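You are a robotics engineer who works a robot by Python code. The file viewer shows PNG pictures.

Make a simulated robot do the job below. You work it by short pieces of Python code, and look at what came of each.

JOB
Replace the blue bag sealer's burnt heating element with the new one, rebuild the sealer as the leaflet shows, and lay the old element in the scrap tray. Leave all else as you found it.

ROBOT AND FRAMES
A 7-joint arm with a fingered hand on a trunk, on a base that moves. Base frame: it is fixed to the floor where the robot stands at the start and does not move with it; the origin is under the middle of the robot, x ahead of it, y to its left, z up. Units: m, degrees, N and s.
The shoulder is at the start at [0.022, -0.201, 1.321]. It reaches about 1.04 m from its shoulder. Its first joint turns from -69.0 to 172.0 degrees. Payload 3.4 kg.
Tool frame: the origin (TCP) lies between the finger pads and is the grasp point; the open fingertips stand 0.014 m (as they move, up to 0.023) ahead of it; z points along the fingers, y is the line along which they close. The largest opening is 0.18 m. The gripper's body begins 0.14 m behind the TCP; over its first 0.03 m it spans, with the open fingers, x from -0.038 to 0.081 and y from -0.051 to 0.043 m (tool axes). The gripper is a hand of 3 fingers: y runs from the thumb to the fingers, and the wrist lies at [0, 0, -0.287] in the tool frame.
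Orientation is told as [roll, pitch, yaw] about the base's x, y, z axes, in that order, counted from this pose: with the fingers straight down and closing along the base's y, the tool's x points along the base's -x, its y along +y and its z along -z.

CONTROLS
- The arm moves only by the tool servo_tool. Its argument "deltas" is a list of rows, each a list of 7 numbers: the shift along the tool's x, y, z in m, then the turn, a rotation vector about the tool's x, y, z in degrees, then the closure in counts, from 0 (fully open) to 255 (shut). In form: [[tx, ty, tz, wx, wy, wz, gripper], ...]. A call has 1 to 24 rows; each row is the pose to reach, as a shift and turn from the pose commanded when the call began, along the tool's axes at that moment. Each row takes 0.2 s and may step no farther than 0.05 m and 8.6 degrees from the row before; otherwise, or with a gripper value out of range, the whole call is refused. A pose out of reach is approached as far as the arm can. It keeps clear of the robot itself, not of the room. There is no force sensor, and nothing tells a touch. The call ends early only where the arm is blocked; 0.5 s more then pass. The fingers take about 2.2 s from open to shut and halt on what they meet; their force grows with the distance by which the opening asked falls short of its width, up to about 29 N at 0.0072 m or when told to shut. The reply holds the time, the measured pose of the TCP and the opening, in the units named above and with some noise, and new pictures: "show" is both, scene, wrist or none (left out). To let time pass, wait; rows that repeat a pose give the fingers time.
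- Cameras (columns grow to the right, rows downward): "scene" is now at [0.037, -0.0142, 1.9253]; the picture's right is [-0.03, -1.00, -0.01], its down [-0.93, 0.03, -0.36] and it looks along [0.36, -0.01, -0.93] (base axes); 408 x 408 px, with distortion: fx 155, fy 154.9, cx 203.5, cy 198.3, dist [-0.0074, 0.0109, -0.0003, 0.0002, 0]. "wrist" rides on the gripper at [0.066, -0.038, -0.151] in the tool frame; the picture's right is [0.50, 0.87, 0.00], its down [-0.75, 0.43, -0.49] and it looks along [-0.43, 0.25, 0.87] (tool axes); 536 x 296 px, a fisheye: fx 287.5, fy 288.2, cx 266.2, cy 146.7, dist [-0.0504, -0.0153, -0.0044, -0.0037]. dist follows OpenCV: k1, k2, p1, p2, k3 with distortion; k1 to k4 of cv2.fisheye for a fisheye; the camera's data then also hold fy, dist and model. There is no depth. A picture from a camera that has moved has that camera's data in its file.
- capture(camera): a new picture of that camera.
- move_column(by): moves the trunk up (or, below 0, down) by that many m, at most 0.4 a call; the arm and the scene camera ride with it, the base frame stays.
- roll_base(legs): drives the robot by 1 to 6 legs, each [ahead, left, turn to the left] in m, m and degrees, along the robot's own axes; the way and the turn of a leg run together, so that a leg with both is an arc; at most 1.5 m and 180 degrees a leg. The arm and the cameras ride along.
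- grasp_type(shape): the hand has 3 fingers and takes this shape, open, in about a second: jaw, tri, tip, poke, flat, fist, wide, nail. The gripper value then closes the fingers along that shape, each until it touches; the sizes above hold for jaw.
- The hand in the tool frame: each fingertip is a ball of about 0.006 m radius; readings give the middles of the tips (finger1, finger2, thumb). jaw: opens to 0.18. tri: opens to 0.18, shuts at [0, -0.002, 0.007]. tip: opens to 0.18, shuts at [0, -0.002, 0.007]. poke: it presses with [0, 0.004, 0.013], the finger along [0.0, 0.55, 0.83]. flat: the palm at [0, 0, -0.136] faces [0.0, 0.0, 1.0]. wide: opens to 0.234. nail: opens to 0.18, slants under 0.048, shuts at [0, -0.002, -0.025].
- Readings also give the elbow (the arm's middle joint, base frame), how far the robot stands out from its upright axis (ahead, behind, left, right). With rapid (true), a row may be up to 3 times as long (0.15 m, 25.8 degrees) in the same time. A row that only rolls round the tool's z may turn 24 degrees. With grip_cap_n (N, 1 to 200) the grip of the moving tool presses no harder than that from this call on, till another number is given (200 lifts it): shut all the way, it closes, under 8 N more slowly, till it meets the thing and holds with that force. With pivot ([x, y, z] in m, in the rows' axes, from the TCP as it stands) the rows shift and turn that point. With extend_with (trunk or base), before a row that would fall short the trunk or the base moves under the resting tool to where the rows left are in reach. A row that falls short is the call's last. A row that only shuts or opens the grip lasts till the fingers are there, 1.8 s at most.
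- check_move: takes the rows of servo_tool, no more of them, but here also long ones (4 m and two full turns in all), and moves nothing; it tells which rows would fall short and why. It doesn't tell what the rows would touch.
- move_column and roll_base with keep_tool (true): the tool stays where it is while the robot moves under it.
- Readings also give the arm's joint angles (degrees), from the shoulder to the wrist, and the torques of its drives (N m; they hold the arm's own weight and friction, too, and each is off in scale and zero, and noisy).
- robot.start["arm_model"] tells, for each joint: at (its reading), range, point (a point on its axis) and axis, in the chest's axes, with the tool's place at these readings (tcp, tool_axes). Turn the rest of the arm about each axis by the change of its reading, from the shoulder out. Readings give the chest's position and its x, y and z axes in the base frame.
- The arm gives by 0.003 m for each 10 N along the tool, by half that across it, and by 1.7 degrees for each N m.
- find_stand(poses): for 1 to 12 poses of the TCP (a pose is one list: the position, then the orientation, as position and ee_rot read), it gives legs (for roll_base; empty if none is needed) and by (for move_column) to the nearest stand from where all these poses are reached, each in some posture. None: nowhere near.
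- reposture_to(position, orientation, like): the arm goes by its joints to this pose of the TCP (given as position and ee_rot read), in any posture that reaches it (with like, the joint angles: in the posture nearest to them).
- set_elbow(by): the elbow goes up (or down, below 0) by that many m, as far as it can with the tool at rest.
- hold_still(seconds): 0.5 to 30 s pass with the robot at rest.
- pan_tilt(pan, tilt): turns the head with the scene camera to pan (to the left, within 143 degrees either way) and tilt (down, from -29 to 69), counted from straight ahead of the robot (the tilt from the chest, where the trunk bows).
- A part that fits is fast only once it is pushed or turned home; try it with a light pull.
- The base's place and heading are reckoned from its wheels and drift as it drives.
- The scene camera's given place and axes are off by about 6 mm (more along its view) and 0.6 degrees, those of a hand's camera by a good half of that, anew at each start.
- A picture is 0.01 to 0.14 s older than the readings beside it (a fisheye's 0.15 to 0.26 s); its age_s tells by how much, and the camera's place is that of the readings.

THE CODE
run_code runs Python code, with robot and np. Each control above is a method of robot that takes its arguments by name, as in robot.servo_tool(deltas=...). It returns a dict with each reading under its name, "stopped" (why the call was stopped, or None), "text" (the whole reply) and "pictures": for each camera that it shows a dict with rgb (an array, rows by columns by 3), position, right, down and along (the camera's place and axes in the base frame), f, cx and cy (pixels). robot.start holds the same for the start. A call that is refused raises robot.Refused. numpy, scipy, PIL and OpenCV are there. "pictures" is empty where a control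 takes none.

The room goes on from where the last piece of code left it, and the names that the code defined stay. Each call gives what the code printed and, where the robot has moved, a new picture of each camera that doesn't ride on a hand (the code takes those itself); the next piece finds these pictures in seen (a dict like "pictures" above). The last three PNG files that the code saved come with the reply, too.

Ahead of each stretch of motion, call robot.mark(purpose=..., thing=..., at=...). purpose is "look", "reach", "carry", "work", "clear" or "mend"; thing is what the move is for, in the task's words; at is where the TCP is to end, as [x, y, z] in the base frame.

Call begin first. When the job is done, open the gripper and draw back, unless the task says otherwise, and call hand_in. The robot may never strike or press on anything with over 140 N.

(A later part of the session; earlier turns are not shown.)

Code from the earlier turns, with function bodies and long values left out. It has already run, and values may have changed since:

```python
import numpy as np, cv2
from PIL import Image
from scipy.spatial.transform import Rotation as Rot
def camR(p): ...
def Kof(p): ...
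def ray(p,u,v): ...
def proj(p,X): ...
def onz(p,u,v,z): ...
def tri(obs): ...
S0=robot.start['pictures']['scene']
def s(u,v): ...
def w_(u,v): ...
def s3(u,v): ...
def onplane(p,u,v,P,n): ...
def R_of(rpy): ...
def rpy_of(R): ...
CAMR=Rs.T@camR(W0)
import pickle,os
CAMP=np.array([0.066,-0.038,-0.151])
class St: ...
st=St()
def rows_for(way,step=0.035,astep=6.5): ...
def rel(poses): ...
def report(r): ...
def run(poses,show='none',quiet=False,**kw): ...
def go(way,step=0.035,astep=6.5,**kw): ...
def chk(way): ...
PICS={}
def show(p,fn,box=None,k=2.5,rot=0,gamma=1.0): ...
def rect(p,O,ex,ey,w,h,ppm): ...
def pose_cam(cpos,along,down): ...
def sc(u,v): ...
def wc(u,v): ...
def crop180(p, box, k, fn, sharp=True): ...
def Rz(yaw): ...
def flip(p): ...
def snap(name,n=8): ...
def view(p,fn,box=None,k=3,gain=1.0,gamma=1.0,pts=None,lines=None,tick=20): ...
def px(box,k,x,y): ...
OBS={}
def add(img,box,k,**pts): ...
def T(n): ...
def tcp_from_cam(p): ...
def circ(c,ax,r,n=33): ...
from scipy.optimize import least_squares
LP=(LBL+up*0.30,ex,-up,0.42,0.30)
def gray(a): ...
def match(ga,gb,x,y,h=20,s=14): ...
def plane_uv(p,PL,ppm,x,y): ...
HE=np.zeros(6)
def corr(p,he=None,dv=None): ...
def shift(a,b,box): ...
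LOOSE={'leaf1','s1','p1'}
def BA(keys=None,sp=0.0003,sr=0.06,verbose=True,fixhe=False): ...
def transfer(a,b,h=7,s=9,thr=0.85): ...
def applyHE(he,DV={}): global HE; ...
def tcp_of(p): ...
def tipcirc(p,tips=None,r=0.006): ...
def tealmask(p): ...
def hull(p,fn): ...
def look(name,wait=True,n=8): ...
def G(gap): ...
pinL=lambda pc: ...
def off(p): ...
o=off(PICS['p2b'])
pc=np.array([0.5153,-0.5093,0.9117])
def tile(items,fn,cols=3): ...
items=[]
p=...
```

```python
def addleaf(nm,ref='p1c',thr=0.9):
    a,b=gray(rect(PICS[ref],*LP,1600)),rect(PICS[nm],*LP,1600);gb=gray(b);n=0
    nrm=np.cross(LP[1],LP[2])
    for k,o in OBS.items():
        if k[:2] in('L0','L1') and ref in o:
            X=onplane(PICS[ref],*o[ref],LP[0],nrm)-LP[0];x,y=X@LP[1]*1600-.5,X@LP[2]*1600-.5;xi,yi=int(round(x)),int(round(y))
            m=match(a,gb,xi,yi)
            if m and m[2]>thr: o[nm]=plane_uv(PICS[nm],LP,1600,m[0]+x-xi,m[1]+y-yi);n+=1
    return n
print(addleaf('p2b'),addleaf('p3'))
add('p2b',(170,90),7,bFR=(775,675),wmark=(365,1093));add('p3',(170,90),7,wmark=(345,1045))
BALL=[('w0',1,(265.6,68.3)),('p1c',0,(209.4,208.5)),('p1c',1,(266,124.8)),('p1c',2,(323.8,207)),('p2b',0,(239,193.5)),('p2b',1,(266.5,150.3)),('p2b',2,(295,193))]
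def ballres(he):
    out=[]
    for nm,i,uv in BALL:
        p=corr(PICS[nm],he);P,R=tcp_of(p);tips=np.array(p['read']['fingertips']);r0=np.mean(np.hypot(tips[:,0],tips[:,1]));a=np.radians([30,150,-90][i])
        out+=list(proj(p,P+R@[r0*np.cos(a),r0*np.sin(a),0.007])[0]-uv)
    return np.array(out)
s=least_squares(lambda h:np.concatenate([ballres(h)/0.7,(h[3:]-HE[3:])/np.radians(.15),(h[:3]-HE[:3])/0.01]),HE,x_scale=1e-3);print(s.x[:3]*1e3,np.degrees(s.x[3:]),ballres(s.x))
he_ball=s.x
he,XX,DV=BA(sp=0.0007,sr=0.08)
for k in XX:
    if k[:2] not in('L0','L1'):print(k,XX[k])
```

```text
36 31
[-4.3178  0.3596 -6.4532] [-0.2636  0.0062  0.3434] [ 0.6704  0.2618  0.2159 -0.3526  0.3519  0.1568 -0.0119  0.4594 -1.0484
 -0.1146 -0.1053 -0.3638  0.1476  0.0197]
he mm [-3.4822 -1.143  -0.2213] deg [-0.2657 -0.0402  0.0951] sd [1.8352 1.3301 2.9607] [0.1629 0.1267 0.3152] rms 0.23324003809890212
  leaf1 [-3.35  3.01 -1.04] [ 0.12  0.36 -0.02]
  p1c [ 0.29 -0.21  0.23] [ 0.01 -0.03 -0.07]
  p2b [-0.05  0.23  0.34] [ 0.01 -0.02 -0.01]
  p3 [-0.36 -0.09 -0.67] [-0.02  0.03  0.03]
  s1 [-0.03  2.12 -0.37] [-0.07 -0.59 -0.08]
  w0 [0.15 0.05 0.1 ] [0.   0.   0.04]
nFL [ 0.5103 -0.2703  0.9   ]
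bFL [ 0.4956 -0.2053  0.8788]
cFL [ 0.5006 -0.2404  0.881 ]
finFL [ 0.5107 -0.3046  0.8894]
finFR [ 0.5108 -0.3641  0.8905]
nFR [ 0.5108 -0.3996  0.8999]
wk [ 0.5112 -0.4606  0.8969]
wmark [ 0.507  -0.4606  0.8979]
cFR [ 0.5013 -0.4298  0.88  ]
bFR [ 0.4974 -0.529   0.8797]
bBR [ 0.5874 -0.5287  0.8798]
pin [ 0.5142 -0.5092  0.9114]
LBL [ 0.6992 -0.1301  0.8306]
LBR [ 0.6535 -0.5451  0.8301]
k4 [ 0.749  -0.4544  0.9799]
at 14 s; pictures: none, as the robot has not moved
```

```python
def BA(keys=None,sp=0.0007,sr=0.08,verbose=True,ball=True):
    keys=[k for k in (keys or OBS) if len(OBS[k])>1];imgs=sorted({i for k in keys for i in OBS[k]})
    X0=np.array([T(k)[0] for k in keys]);idx={i:[j for j,k in enumerate(keys) if i in OBS[k]] for i in imgs};uv={i:np.array([OBS[keys[j]][i] for j in idx[i]]) for i in imgs}
    ni=len(imgs)
    def res(v):
        he=v[:6];X=v[6+6*ni:].reshape(-1,3);out=[he[:3]/0.01,he[3:]/np.radians(0.35)]
        if ball: out.append(ballres(he)/0.7)
        for a,i in enumerate(imgs):
            dv=v[6+6*a:12+6*a];m=8 if i in LOOSE else 1
            e=((proj(corr(PICS[i],he,dv),X[idx[i]])-uv[i])/0.4).ravel();e=np.sign(e)*np.sqrt(2*(np.sqrt(1+e*e)-1))
            out+=[dv[:3]/sp/m,dv[3:]/np.radians(sr)/m,e]
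        return np.concatenate(out)
    v0=np.concatenate([HE,np.zeros(6*ni),X0.ravel()])
    s=least_squares(res,v0,x_scale=1e-3,max_nfev=25);cov=np.linalg.inv(s.jac.T@s.jac);sd=np.sqrt(np.diag(cov))
    if verbose:
        print('he mm',s.x[:3]*1e3,'deg',np.degrees(s.x[3:6]),'sd',sd[:3]*1e3,np.degrees(sd[3:6]),'rms',np.sqrt(np.mean(s.fun**2)))
        for a,i in enumerate(imgs): print(' ',i,np.round(s.x[6+6*a:9+6*a]*1e3,2),np.round(np.degrees(s.x[9+6*a:12+6*a]),2))
    return s.x[:6],dict(zip(keys,s.x[6+6*ni:].reshape(-1,3))),{i:s.x[6+6*a:12+6*a] for a,i in enumerate(imgs)}
he,XX,DV=BA();applyHE(he,DV)
for k in XX:
    if k[:2] not in('L0','L1'):print(k,XX[k])
def hand(p):
    """hand pose implied by the (refined) camera pose"""
    Rc=camR(p)*np.array([-1,-1,1]);R=Rot.from_matrix(Rc@np.linalg.inv(Rot.from_rotvec(HE[3:]).as_matrix()@CAMR)).as_matrix()
    return p['position']-R@(CAMP+HE[:3]),R
def tipcirc(p,tips=None,r=0.0063):
    P,R=hand(p);out=[]
    for f in (tips or p['read']['fingertips']):
        c=P+R@f;d=c-p['position'];out.append(circ(c,d/np.linalg.norm(d),r))
    return out
pc=XX['pin']+[0.0006,0,0];print(hand(PICS['p3'])[0],pc)
tile([(n,b,7,dict(gamma=0.8,lines=tipcirc(PICS[n])+pinL(pc),tick=10)) for n,b in(('p1c',(200,150,300,230)),('p2b',(200,130,300,210)),('p3',(200,120,300,200)),('w0',(245,50,345,130)))],'a.png',2)
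```

```text
he mm [-4.1347  0.5718 -6.5099] deg [-0.2442 -0.0099  0.5102] sd [0.4627 0.5534 0.7875] [0.152  0.1022 0.1724] rms 0.24439099386998045
  leaf1 [ 0.42  0.15 -1.01] [-0.04  0.33 -0.06]
  p1c [ 0.22 -0.13  0.2 ] [ 0.01 -0.03 -0.07]
  p2b [-0.12  0.31  0.34] [ 0.01 -0.01 -0.  ]
  p3 [-0.43 -0.02 -0.63] [-0.02  0.03  0.03]
  s1 [ 0.9   0.15 -0.35] [-0.04 -0.58 -0.09]
  w0 [ 0.31 -0.17  0.12] [-0.   -0.    0.03]
nFL [ 0.5131 -0.2713  0.9065]
bFL [ 0.4989 -0.2063  0.8853]
cFL [ 0.5036 -0.2413  0.8876]
finFL [ 0.5132 -0.3057  0.896 ]
finFR [ 0.513  -0.3651  0.8971]
nFR [ 0.5127 -0.4005  0.9065]
wk [ 0.5126 -0.4614  0.9036]
wmark [ 0.5084 -0.4614  0.9045]
cFR [ 0.5029 -0.4306  0.8867]
bFR [ 0.4983 -0.5295  0.8864]
bBR [ 0.5882 -0.53    0.8865]
pin [ 0.5153 -0.51    0.9181]
LBL [ 0.7031 -0.1323  0.8367]
LBR [ 0.6541 -0.5468  0.8366]
k4 [ 0.7501 -0.4569  0.9863]
[ 0.5004 -0.5081  0.9242] [ 0.5159 -0.51    0.9181]
at 14 s; pictures: a.png
```

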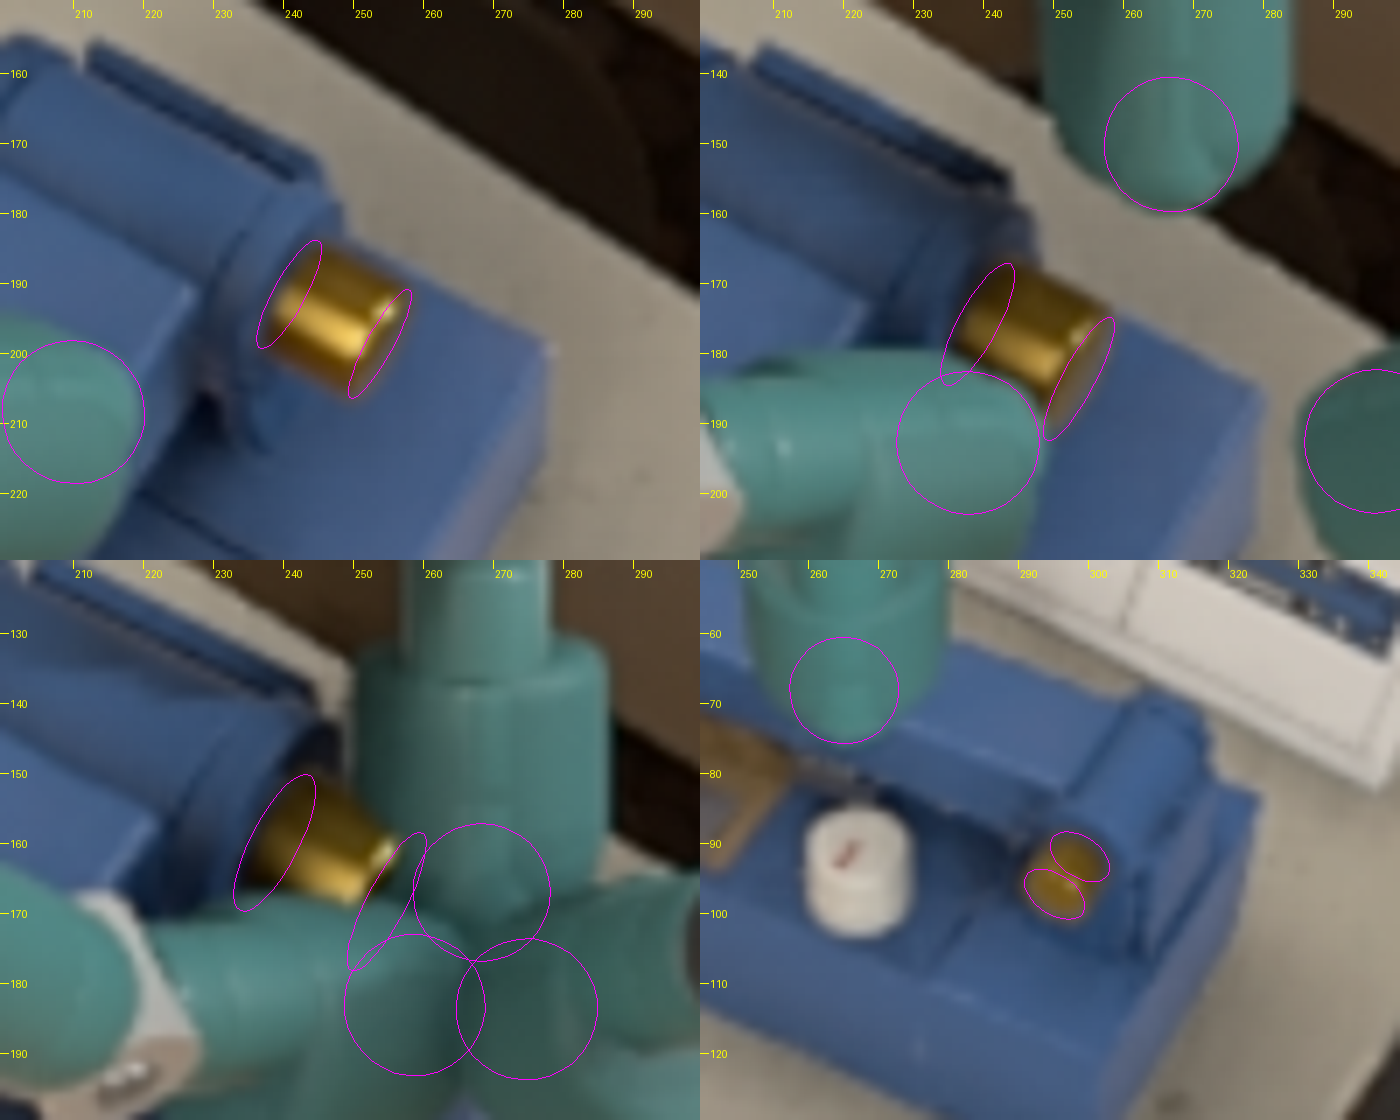

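```python
robot.mark(purpose='mend',thing='hinge pin',at=[0.507,-0.510,0.925])
r=go([(None,None,G(0.022))])
r=go([(st.p+[0.0064,-0.0019,0.0005],None,None)],step=0.003)
p=look('p4');print(hand(p)[0])
view('p4','a.png',(170,90,360,250),7,gamma=0.8,lines=tipcirc(p)+pinL(pc),tick=10)
```

```text
t 14.8 pos [0.5012, -0.5065, 0.9238] rot [-0.1, 0.2, -90.0] gap 0.0225 stopped None | err mm [-1.   1.2 -0.7] elbow [0.1403, -0.5634, 1.2684] q [61.0, 74.8, -70.7, 101.3, 80.7, -82.5, 25.8]
t 16.1 pos [0.509, -0.5068, 0.9256] rot [-0.1, 0.2, -90.0] gap 0.0225 stopped None | err mm [0.4 2.8 0.6] elbow [0.1485, -0.562, 1.2696] q [61.3, 74.0, -70.5, 100.0, 80.7, -83.0, 25.2]
p4 tcp(cam) [ 0.5065 -0.5091  0.9251] [ -0.24   0.24 -89.89] cmd [ 0.5086 -0.5096  0.925 ] read [0.5092, -0.5067, 0.9256] gap 0.0225 tips [[0.015, 0.0098, 0.0068], [-0.0147, 0.0081, 0.0065], [-0.0003, -0.0165, 0.008]]
[ 0.5065 -0.5091  0.9251]
at 17 s; pictures: scene, a.png
```

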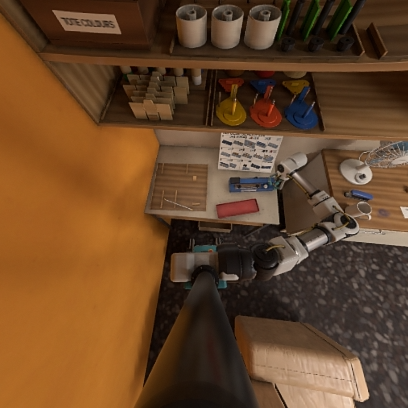

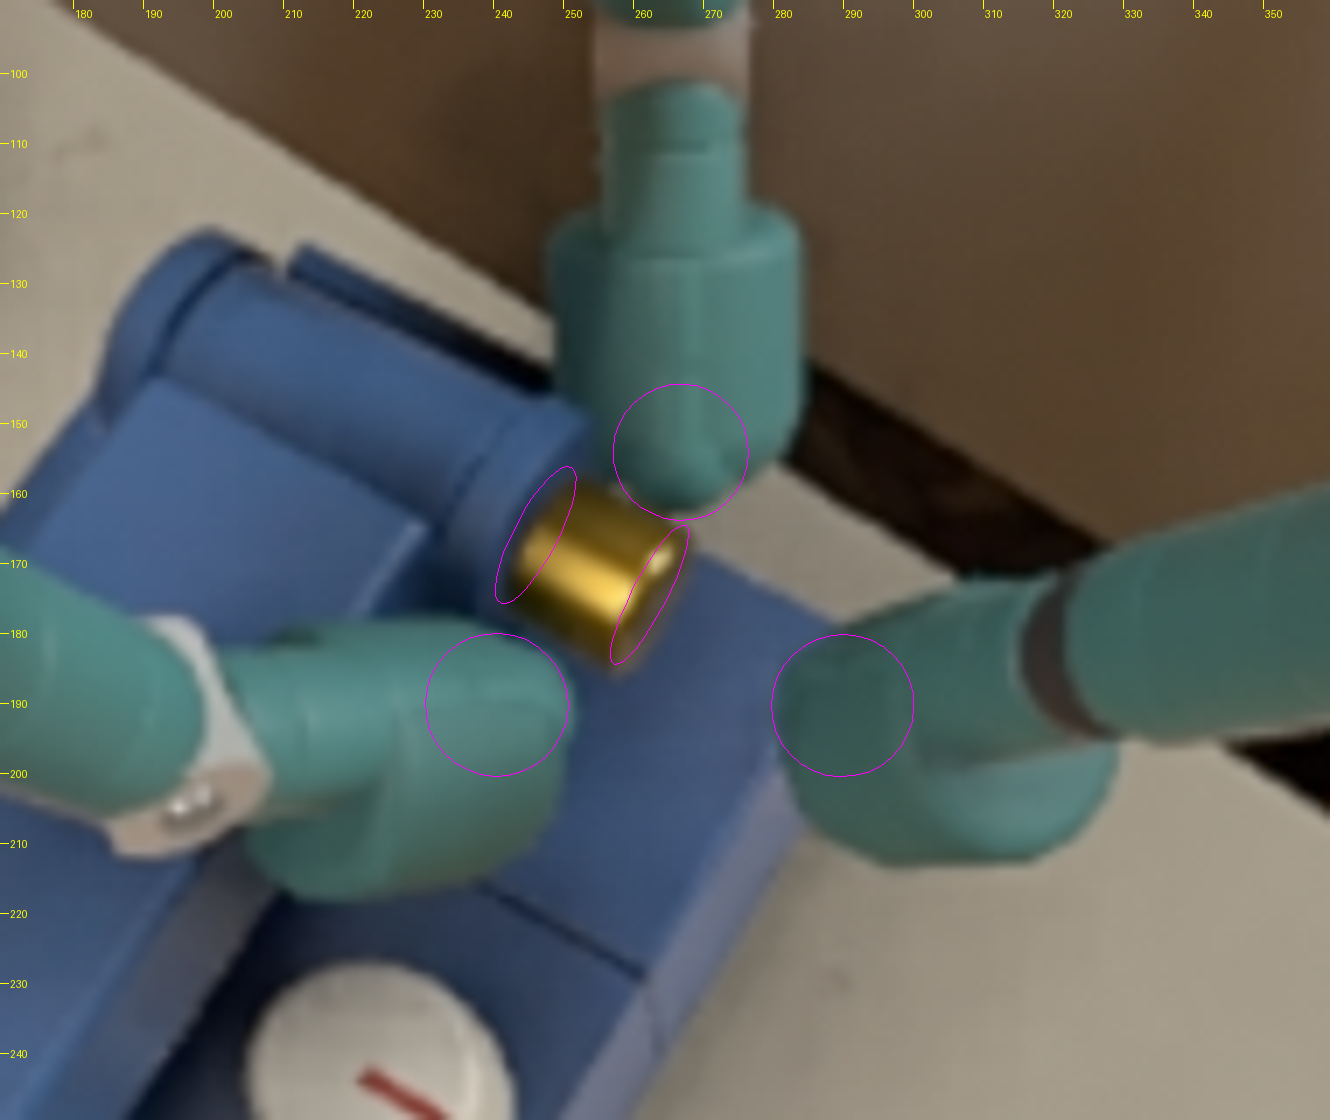

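```python
robot.mark(purpose='reach',thing='hinge pin',at=[0.507,-0.510,0.925])
r=go([(None,None,255)],grip_cap_n=7.5)
print(r['fingertips'])
p=look('p5');print(hand(p)[0])
view('p5','a.png',(170,90,360,250),7,gamma=0.8,lines=tipcirc(p)+pinL(pc),tick=10)
```

```text
t 18.2 pos [0.5093, -0.5066, 0.9255] rot [-0.1, 0.2, -90.0] gap 0.0072 stopped None | err mm [0.7 3.  0.5] elbow [0.1448, -0.5614, 1.2667] q [61.3, 73.9, -70.5, 100.0, 80.7, -83.0, 25.2]
[[0.0108, 0.005, 0.007], [-0.0135, 0.0058, 0.0065], [0.0002, -0.0033, 0.0064]]
p5 tcp(cam) [ 0.5066 -0.509   0.9249] [ -0.24   0.24 -89.91] cmd [ 0.5086 -0.5096  0.925 ] read [0.5093, -0.5067, 0.9255] gap 0.0073 tips [[0.0108, 0.005, 0.007], [-0.0127, 0.0059, 0.0069], [0.0002, -0.0033, 0.0064]]
[ 0.5066 -0.509   0.9249]
at 19 s; pictures: scene, a.png
```

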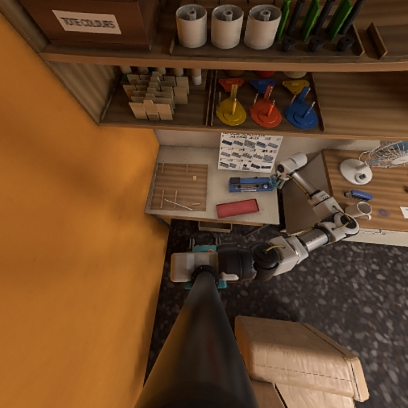

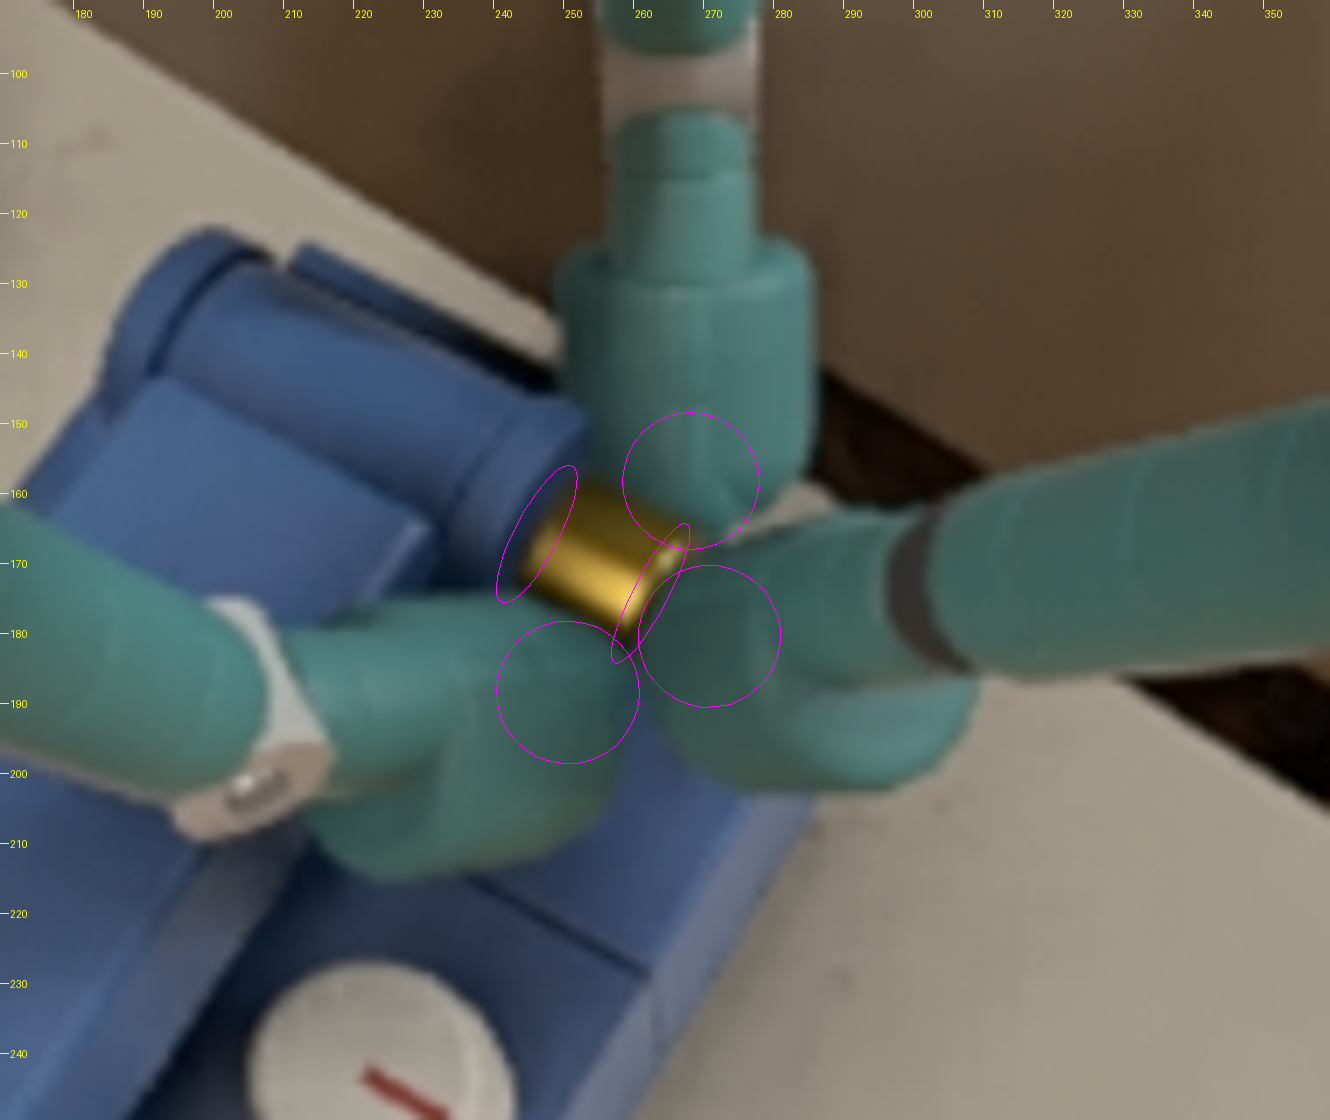

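```python
robot.mark(purpose='work',thing='hinge pin',at=[0.452,-0.510,0.925])
r=go([(st.p+[-0.012,0,0],None,255)],step=0.003,grip_cap_n=12)
print(r['fingertips'])
p=look('p6');print(hand(p)[0])
view('p6','a.png',(150,70,360,250),6,gamma=0.8,lines=pinL(pc),tick=10)
```

```text
t 19.9 pos [0.497, -0.5091, 0.9248] rot [0.0, 0.2, -90.0] gap 0.0075 stopped None | err mm [ 0.4  0.5 -0.2] elbow [0.1342, -0.5685, 1.2723] q [60.5, 75.8, -70.5, 102.2, 80.8, -82.2, 25.7]
[[0.0107, 0.0042, 0.0071], [-0.0114, 0.0051, 0.0074], [0.0005, -0.0034, 0.005]]
p6 tcp(cam) [ 0.4958 -0.5106  0.9244] [ -0.24   0.27 -89.9 ] cmd [ 0.4966 -0.5096  0.925 ] read [0.4971, -0.5091, 0.9248] gap 0.0074 tips [[0.0107, 0.0042, 0.0071], [-0.0114, 0.0051, 0.0074], [0.0005, -0.0034, 0.005]]
[ 0.4958 -0.5106  0.9244]
at 20 s; pictures: scene, a.png
```

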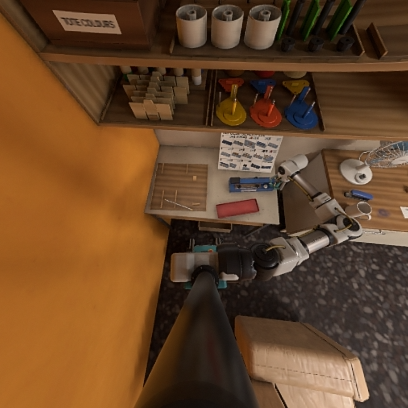

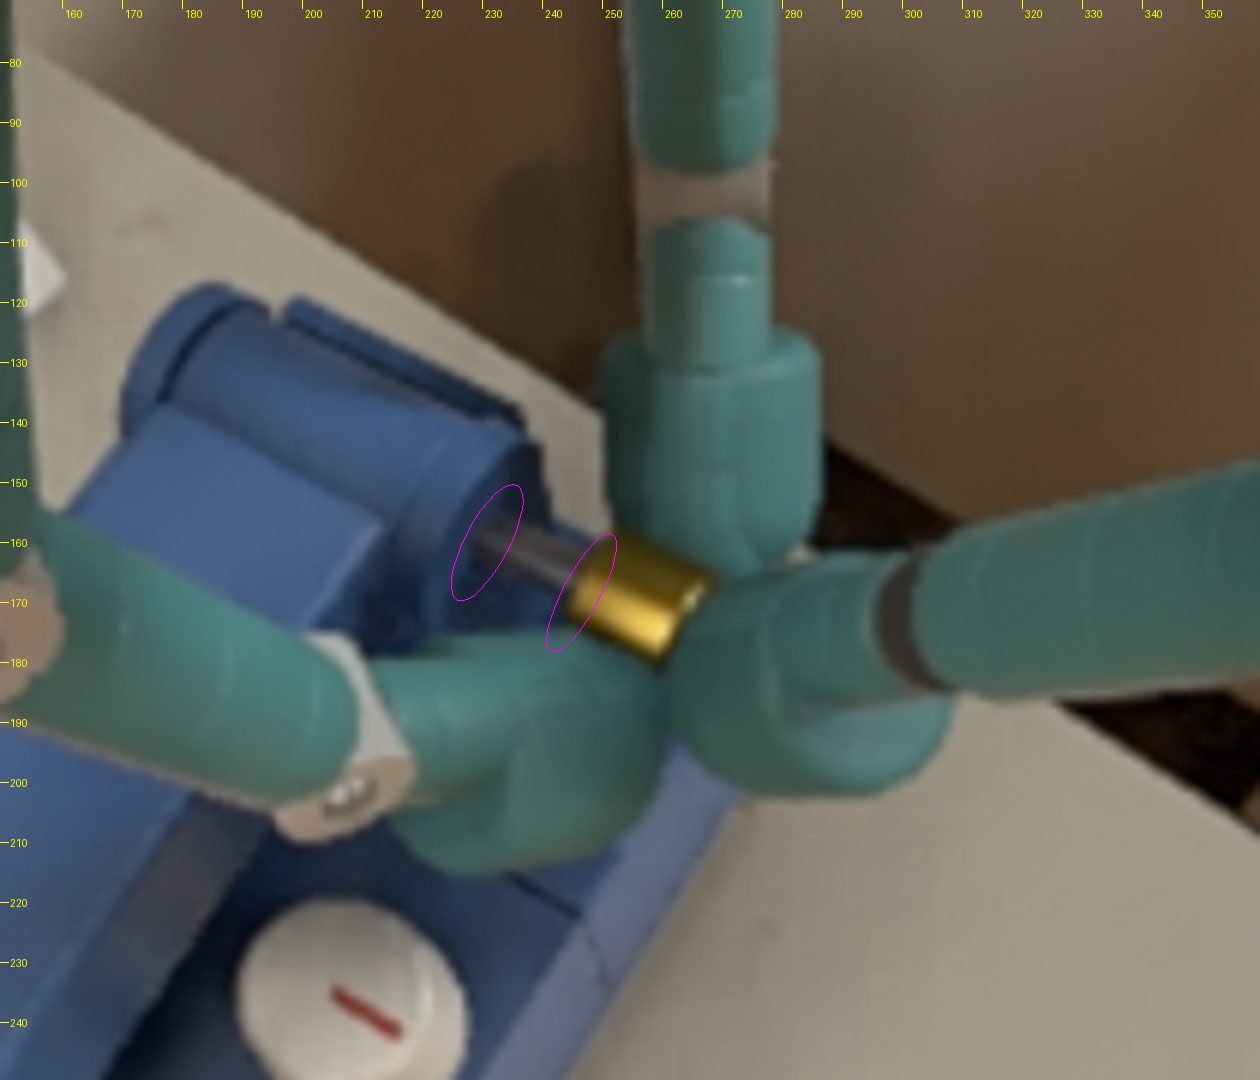

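```python
robot.mark(purpose='reach',thing='hinge pin',at=[0.499,-0.510,0.925])
r=go([(None,None,G(0.022))])
r=go([(st.p+[0.004,0,0],None,None)],step=0.002)
r=go([(None,None,255)],grip_cap_n=10)
p=look('p7');print(hand(p)[0])
view('p7','a.png',(150,70,360,250),6,gamma=0.8,lines=pinL(pc-[0.0115,0,0]),tick=10)
```

```text
t 21.8 pos [0.4971, -0.5092, 0.9246] rot [-0.1, 0.2, -90.0] gap 0.0229 stopped None | err mm [ 0.5  0.4 -0.4] elbow [0.1314, -0.5666, 1.2709] q [60.5, 75.7, -70.5, 102.1, 80.9, -82.3, 25.7]
t 22.6 pos [0.4988, -0.508, 0.9258] rot [-0.1, 0.2, -90.0] gap 0.0232 stopped None | err mm [-1.8  1.6  0.8] elbow [0.1399, -0.5624, 1.2693] q [60.7, 75.3, -70.4, 101.4, 80.9, -82.5, 25.5]
t 24.4 pos [0.4991, -0.5078, 0.9255] rot [-0.1, 0.2, -90.0] gap 0.0096 stopped None | err mm [-1.5  1.8  0.5] elbow [0.138, -0.5682, 1.2705] q [60.7, 75.3, -70.4, 101.4, 80.8, -82.5, 25.5]
p7 tcp(cam) [ 0.4983 -0.5111  0.9244] [ -0.19   0.28 -90.07] cmd [ 0.5006 -0.5096  0.925 ] read [0.4991, -0.5078, 0.9255] gap 0.0082 tips [[0.0107, 0.0058, 0.0059], [-0.012, 0.005, 0.0078], [-0.0001, -0.0033, 0.0058]]
[ 0.4983 -0.5111  0.9244]
at 25 s; pictures: scene, a.png
```

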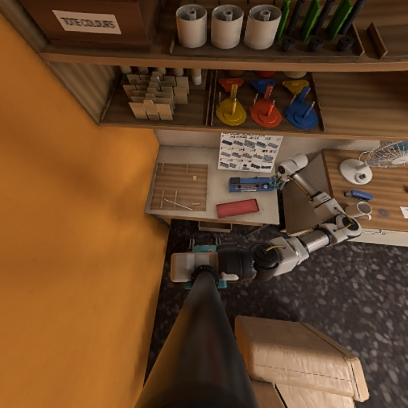

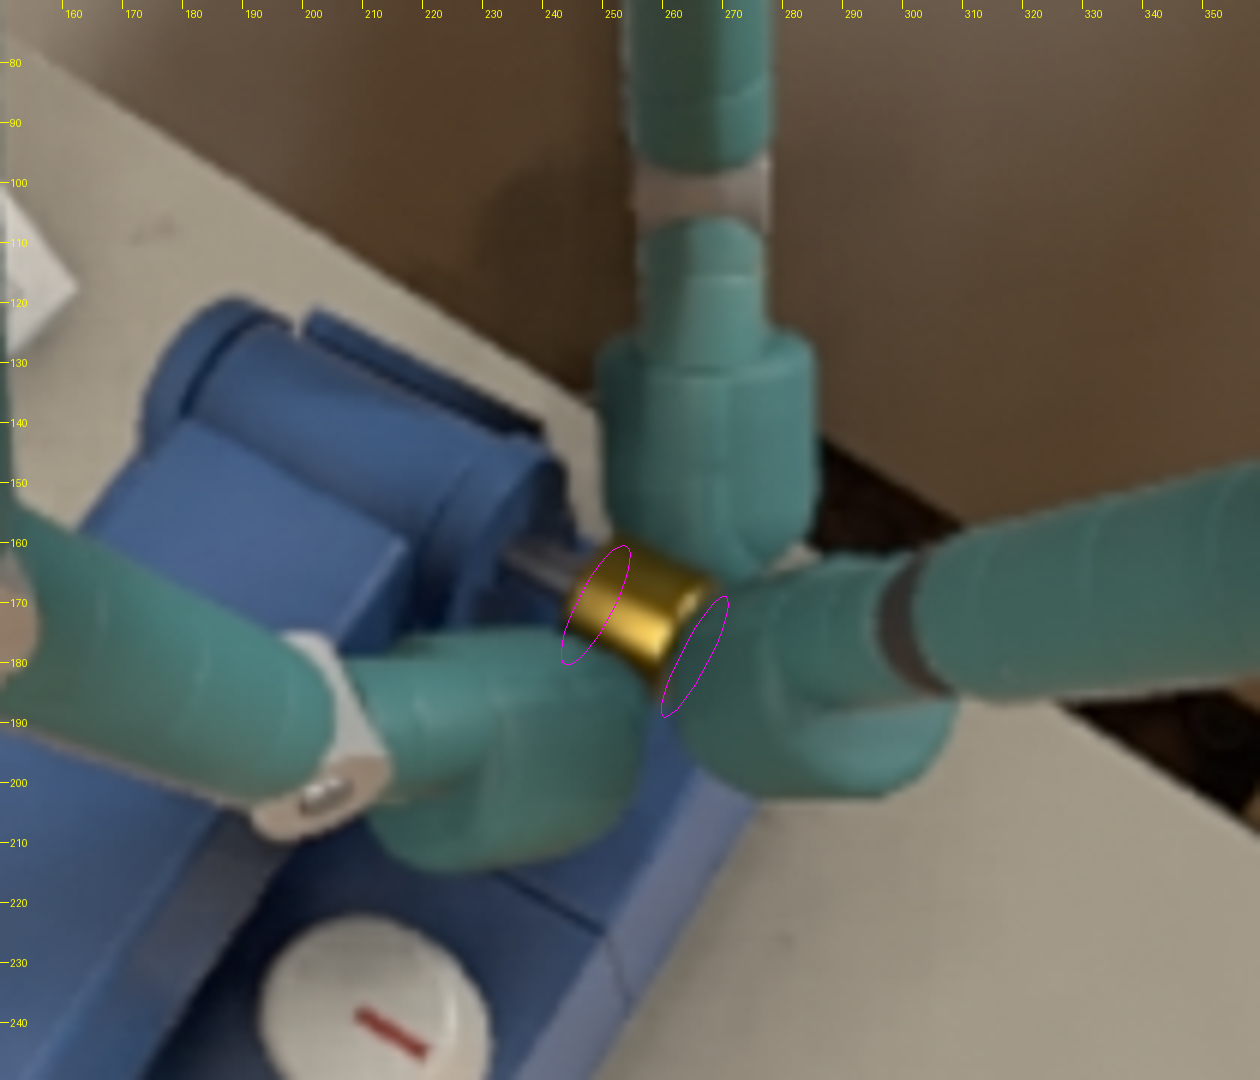

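```python
robot.mark(purpose='work',thing='hinge pin',at=[0.452,-0.510,0.925])
r=go([(st.p+[-0.047,0.0005,0.0003],None,255)],step=0.006)
p=look('p8');print(hand(p)[0])
view('p8','a.png',(110,70,330,250),6,gamma=0.7,tick=10)
```

```text
t 27.1 pos [0.4539, -0.5095, 0.9247] rot [-0.1, 0.2, -90.0] gap 0.0083 stopped None | err mm [ 0.3 -0.4 -0.6] elbow [0.0972, -0.5781, 1.2867] q [57.7, 82.0, -70.5, 109.8, 81.3, -79.5, 27.8]
p8 tcp(cam) [ 0.4529 -0.5102  0.9246] [ -0.25   0.2  -89.95] cmd [ 0.4536 -0.5091  0.9253] read [0.4539, -0.5095, 0.9248] gap 0.0083 tips [[0.0106, 0.0069, 0.0069], [-0.0112, 0.0046, 0.0063], [-0.0001, -0.0033, 0.0058]]
[ 0.4529 -0.5102  0.9246]
at 28 s; pictures: scene, a.png
```

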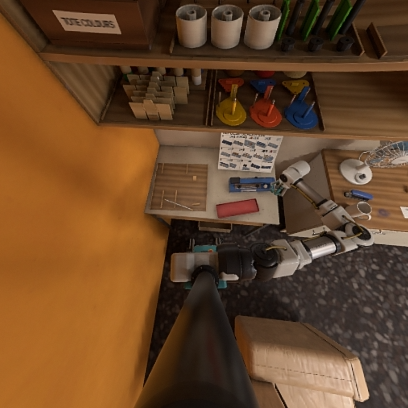

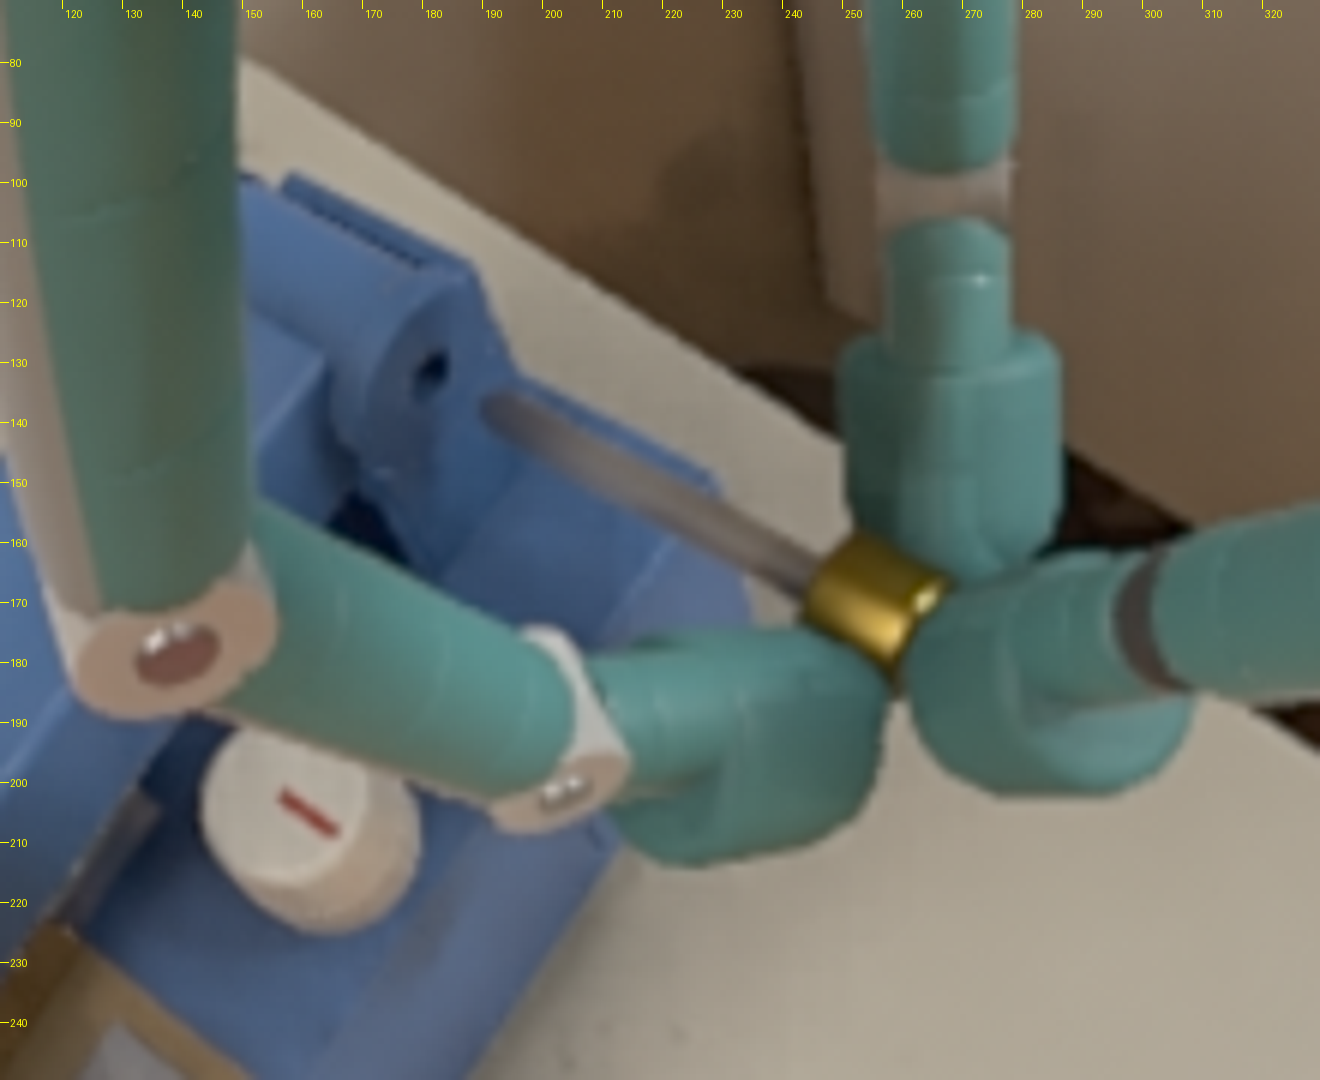

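```python
from scipy.spatial.transform import Slerp
def flowrows(way,v=0.04,av=7.0,blend=0.04,vend=0.008,acc=0.014,gspan=(0,1),g=None):
    """smooth path through way = [(pos,R),...]; grip goes to g over the share gspan of the way"""
    Ps=[st.p]+[np.array(w[0],float) for w in way];Rs=[st.R]
    for w in way: Rs.append(Rs[-1] if w[1] is None else w[1])
    dense=[];n=len(Ps)-1
    L=[max(np.linalg.norm(Ps[i+1]-Ps[i]),1e-6) for i in range(n)];sl=Slerp(np.arange(n+1),Rot.from_matrix(Rs))
    lin=lambda u:np.array([np.interp(u,np.arange(n+1),np.array(Ps)[:,k]) for k in range(3)]).T
    us=np.linspace(0,n,400*n+1);X=lin(us)
    for i in range(1,n):
        b=min(blend,L[i-1]*.5,L[i]*.5);u0,u1=i-b/L[i-1],i+b/L[i];m=(us>=u0)&(us<=u1);t=np.interp(us[m],[u0,i,u1],[0,.5,1])[:,None]
        X[m]=(1-t)**2*lin(u0)+2*t*(1-t)*Ps[i]+t*t*lin(u1)
    Q=sl(us);da=np.degrees((Q[:-1].inv()*Q[1:]).magnitude());ds=np.maximum(np.linalg.norm(np.diff(X,axis=0),axis=1),da*v/av);S=np.concatenate([[0],np.cumsum(ds)])
    tot=S[-1];N=1
    while True:
        sp=np.array([min(v,acc*(k+1),vend+acc*(N-1-k)) for k in range(N)])
        if sp.sum()>=tot: break
        N+=1
    ss=np.cumsum(sp)*tot/sp.sum();out=[];g2=st.g if g is None else g
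    for s_ in ss:
        u=np.interp(s_,S,us);f=np.clip((s_/max(tot,1e-9)-gspan[0])/(gspan[1]-gspan[0]),0,1)
        out.append((np.array([np.interp(u,us,X[:,k]) for k in range(3)]),sl(min(u,n)).as_matrix(),st.g+(g2-st.g)*f))
    out[-1]=(Ps[-1],Rs[-1],g2);return out
def flow(way,rk={},**kw): return run(flowrows(way,**kw),**rk)
print(onz(*s(527,712),0.845) if callable(s) else onz(S0,130+527/8-.44,115+712/8-.44,0.845))
PG=np.array([0.415,-0.005,0.93])
chk([([0.42,-0.47,0.98],Rz(-80),255),(PG,Rz(-6),255)])
for q in([0.45,0.2,0.86],[0.62,0.1,0.87],[0.72,0.1,0.87],[0.6,0.25,0.86]):
    print(q);chk([([0.42,-0.2,0.98],Rz(-90),255),(q,Rz(-95),255)])
```

```text
[0.4161 0.04   0.845 ]
every row is in reach
fingertips at the last pose, as now bent (base frame): [[0.404, 0.004, 0.923], [0.426, 0.0, 0.924], [0.414, -0.007, 0.924]]
[0.45, 0.2, 0.86]
every row is in reach
fingertips at the last pose, as now bent (base frame): [[0.458, 0.211, 0.853], [0.454, 0.189, 0.854], [0.447, 0.201, 0.854]]
[0.62, 0.1, 0.87]
every row is in reach
fingertips at the last pose, as now bent (base frame): [[0.628, 0.111, 0.863], [0.624, 0.089, 0.864], [0.617, 0.101, 0.864]]
[0.72, 0.1, 0.87]
would fall short: row 10 (row 10: the arm is stretched; short by 0.022 m and 0.0 degrees; the last pose is in reach with the trunk moved by -0.1 m; with extend_with the robot looks for a place from which the rows are in reach)
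fingertips at the last pose, as now bent (base frame): [[0.728, 0.111, 0.863], [0.724, 0.089, 0.864], [0.717, 0.101, 0.864]]
[0.6, 0.25, 0.86]
would fall short: row 11 (row 11: joint 2 at its end (1 is at the shoulder); short by 0.006 m and 0.0 degrees; the last pose is in reach with the trunk moved by -0.05 m; with extend_with the robot looks for a place from which the rows are in reach)
fingertips at the last pose, as now bent (base frame): [[0.608, 0.261, 0.853], [0.604, 0.239, 0.854], [0.597, 0.251, 0.854]]
at 28 s; pictures: scene
```

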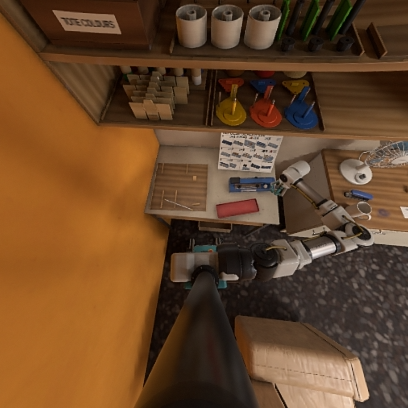

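```python
robot.mark(purpose='carry',thing='hinge pin',at=[0.42,0.01,0.86])
r=flow([([0.42,-0.48,0.975],Rz(-82)),([0.415,-0.06,0.975],Rz(-10)),(PG+[0,0,0.01],Rz(-6))])
p=look('b1');view('b1','a.png',gamma=0.85)
```

```text
t 31.1 pos [0.4136, -0.0036, 0.9397] rot [0.2, 0.2, -6.0] gap 0.0078 stopped None | err mm [-1.4  1.4 -0.3] elbow [0.3477, -0.3635, 1.1874] q [67.5, 29.3, -83.1, 127.3, 71.2, -98.2, 11.5]
b1 tcp(cam) [ 0.4119 -0.0056  0.9407] [ 0.33  0.08 -5.98] cmd [ 0.415 -0.005  0.94 ] read [0.4137, -0.0038, 0.9397] gap 0.0078 tips [[0.0113, 0.0063, 0.0063], [-0.0112, 0.0046, 0.0063], [-0.0001, -0.0033, 0.0058]]
at 32 s; pictures: scene, a.png
```

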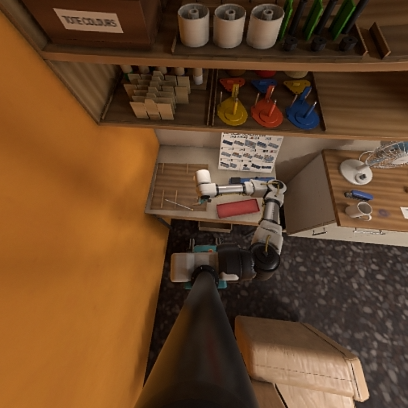

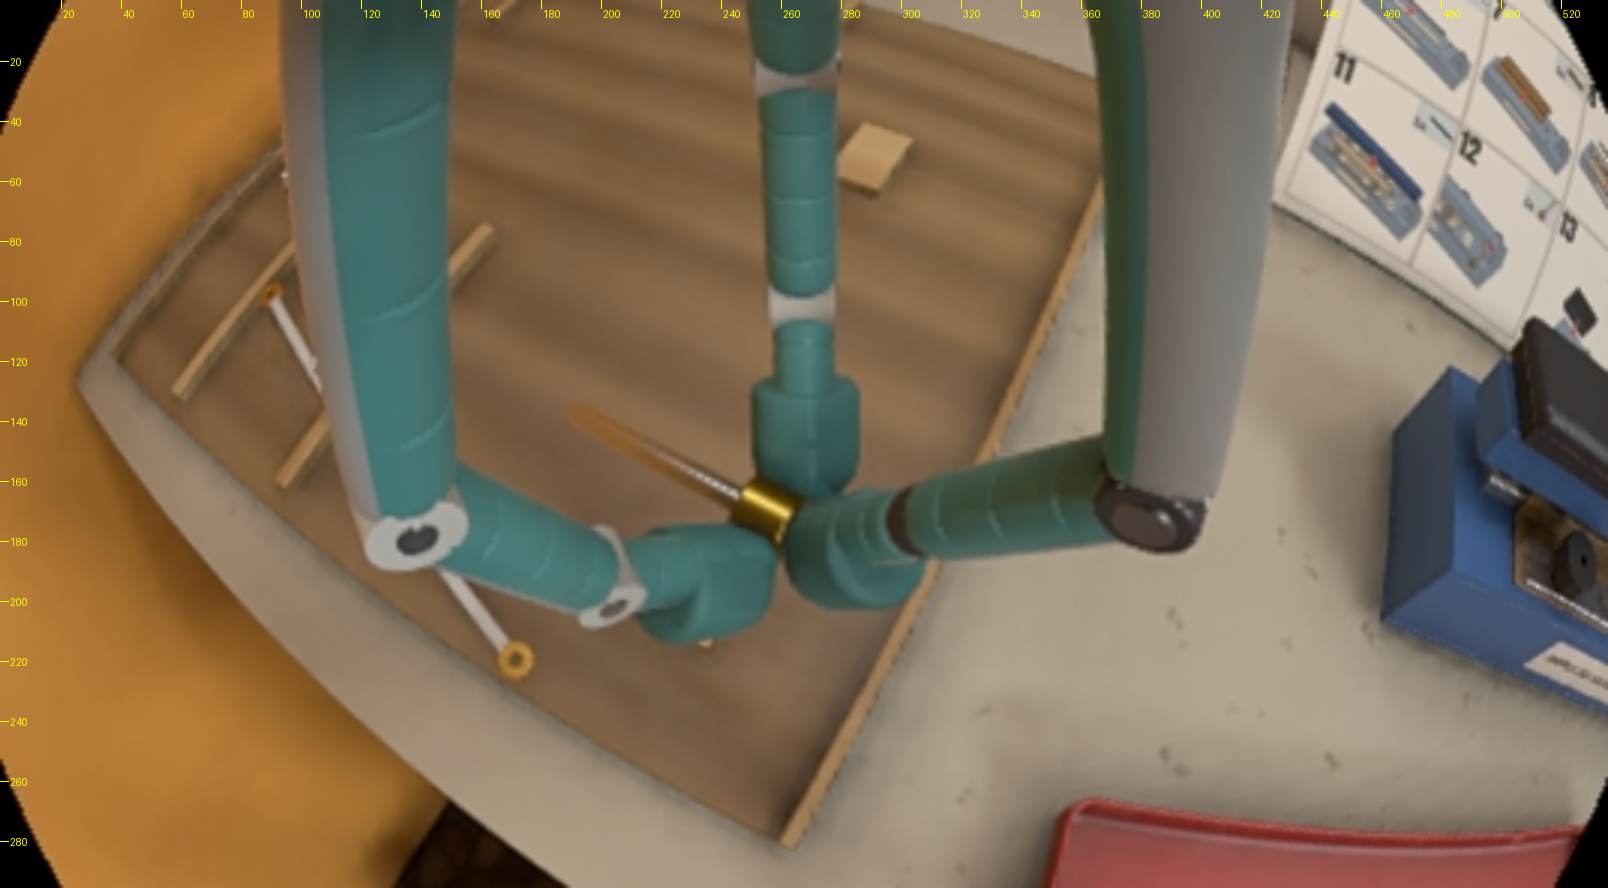

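```python
p=PICS['b1']
for nm,uv in dict(groove=(235,215),corner=(263,282),eyeR=(171.5,219.5),eyeL=(90,97.5),blk=(292,52)).items(): print(nm,[onz(p,*uv,z) for z in(0.84,0.85)])
r=flow([([0.385,0.012,0.895],None)],v=0.025)
p=look('b2');view('b2','a.png',gamma=0.85)
```

```text
groove [array([0.4027, 0.0244, 0.84  ]), array([0.4005, 0.022 , 0.85  ])]
corner [array([ 0.3554, -0.0252,  0.84  ]), array([ 0.355 , -0.0256,  0.85  ])]
eyeR [array([0.3712, 0.0789, 0.84  ]), array([0.3702, 0.0744, 0.85  ])]
eyeL [array([0.4567, 0.2938, 0.84  ]), array([0.4524, 0.281 , 0.85  ])]
blk [array([0.6308, 0.0548, 0.84  ]), array([0.6198, 0.0512, 0.85  ])]
t 33.0 pos [0.3844, 0.014, 0.8948] rot [-0.1, 0.1, -6.1] gap 0.008 stopped None | err mm [-0.6  2.  -0.2] elbow [0.3395, -0.348, 1.1584] q [63.2, 27.0, -87.9, 127.4, 64.2, -96.5, 14.7]
b2 tcp(cam) [0.3838 0.0118 0.8933] [-0.17  0.11 -6.01] cmd [0.385 0.012 0.895] read [0.3843, 0.0142, 0.8949] gap 0.008 tips [[0.0113, 0.0063, 0.0063], [-0.0112, 0.0046, 0.0063], [-0.0001, -0.0033, 0.0058]]
at 33 s; pictures: scene, a.png
```

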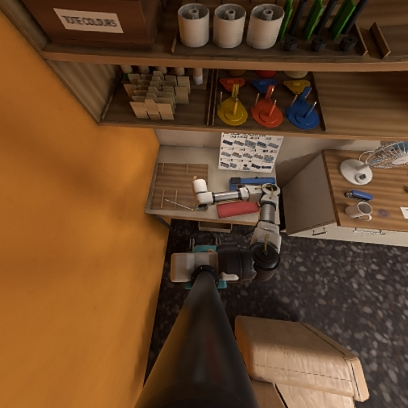

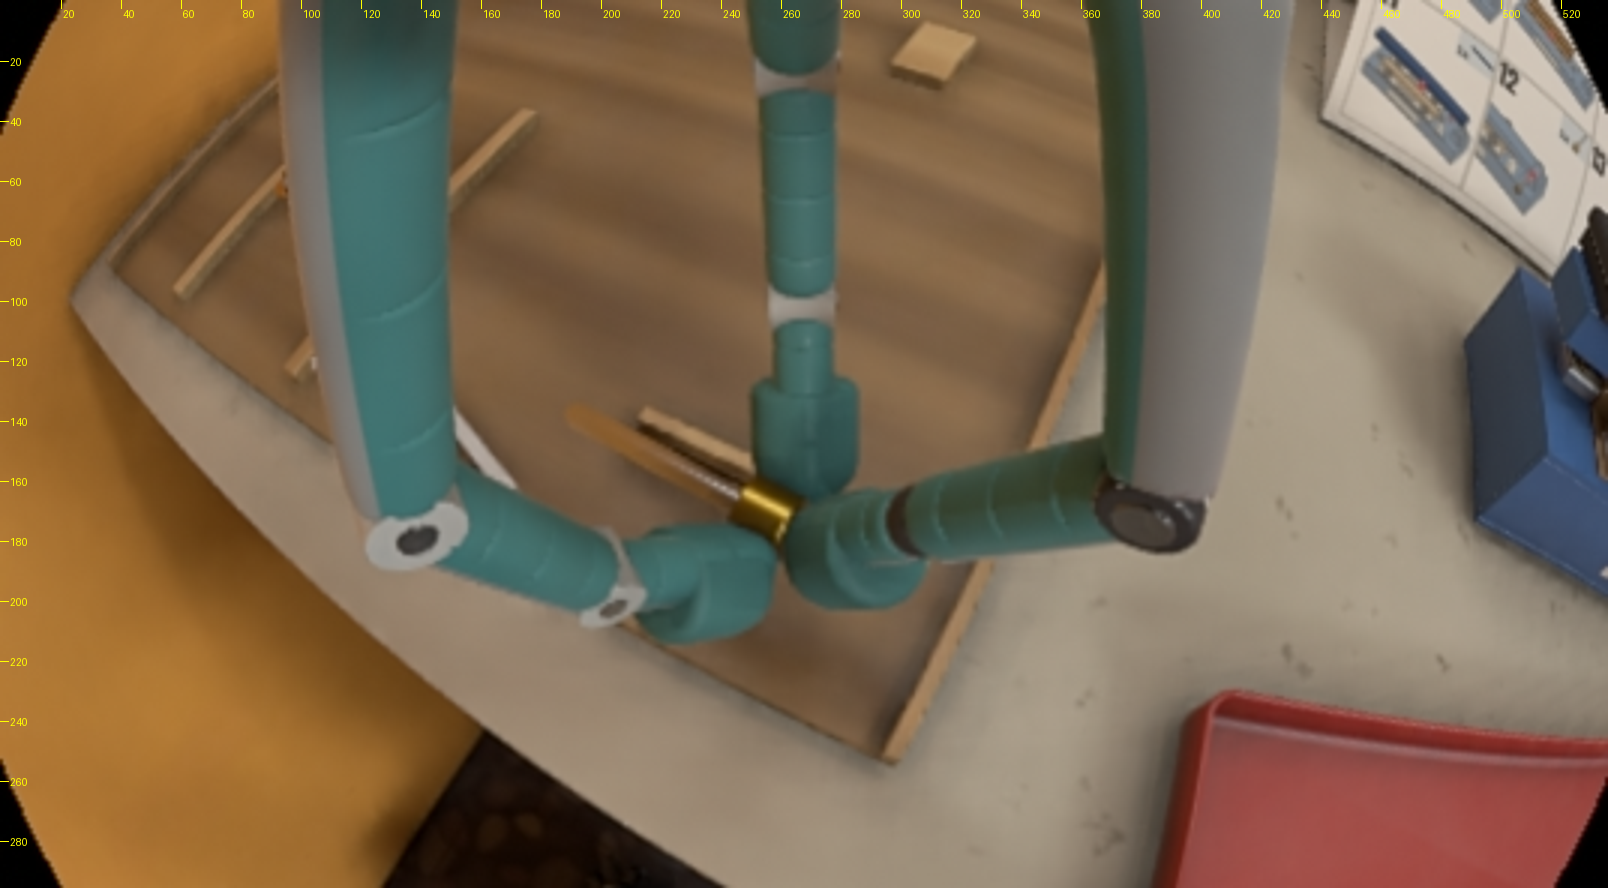

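```python
tile([('b1',(240,235,300,295),8,dict(tick=10)),('b2',(265,205,325,265),8,dict(tick=10)),('b1',(262,25,322,85),8,dict(tick=10)),('b2',(280,0,340,60),8,dict(tick=10)),('b1',(130,55,190,115),8,dict(tick=10)),('b2',(140,15,200,75),8,dict(tick=10))],'a.png',2)
view('b2','b.png',(170,110,300,220),10,tick=10)
tile([('b1',(40,85,130,175),8,dict(tick=10)),('b2',(40,45,130,135),8,dict(tick=10)),('b1',(150,170,240,240),8,dict(tick=10))],'c.png',2)
```

```text
at 33 s; pictures: a.png, b.png, c.png
```

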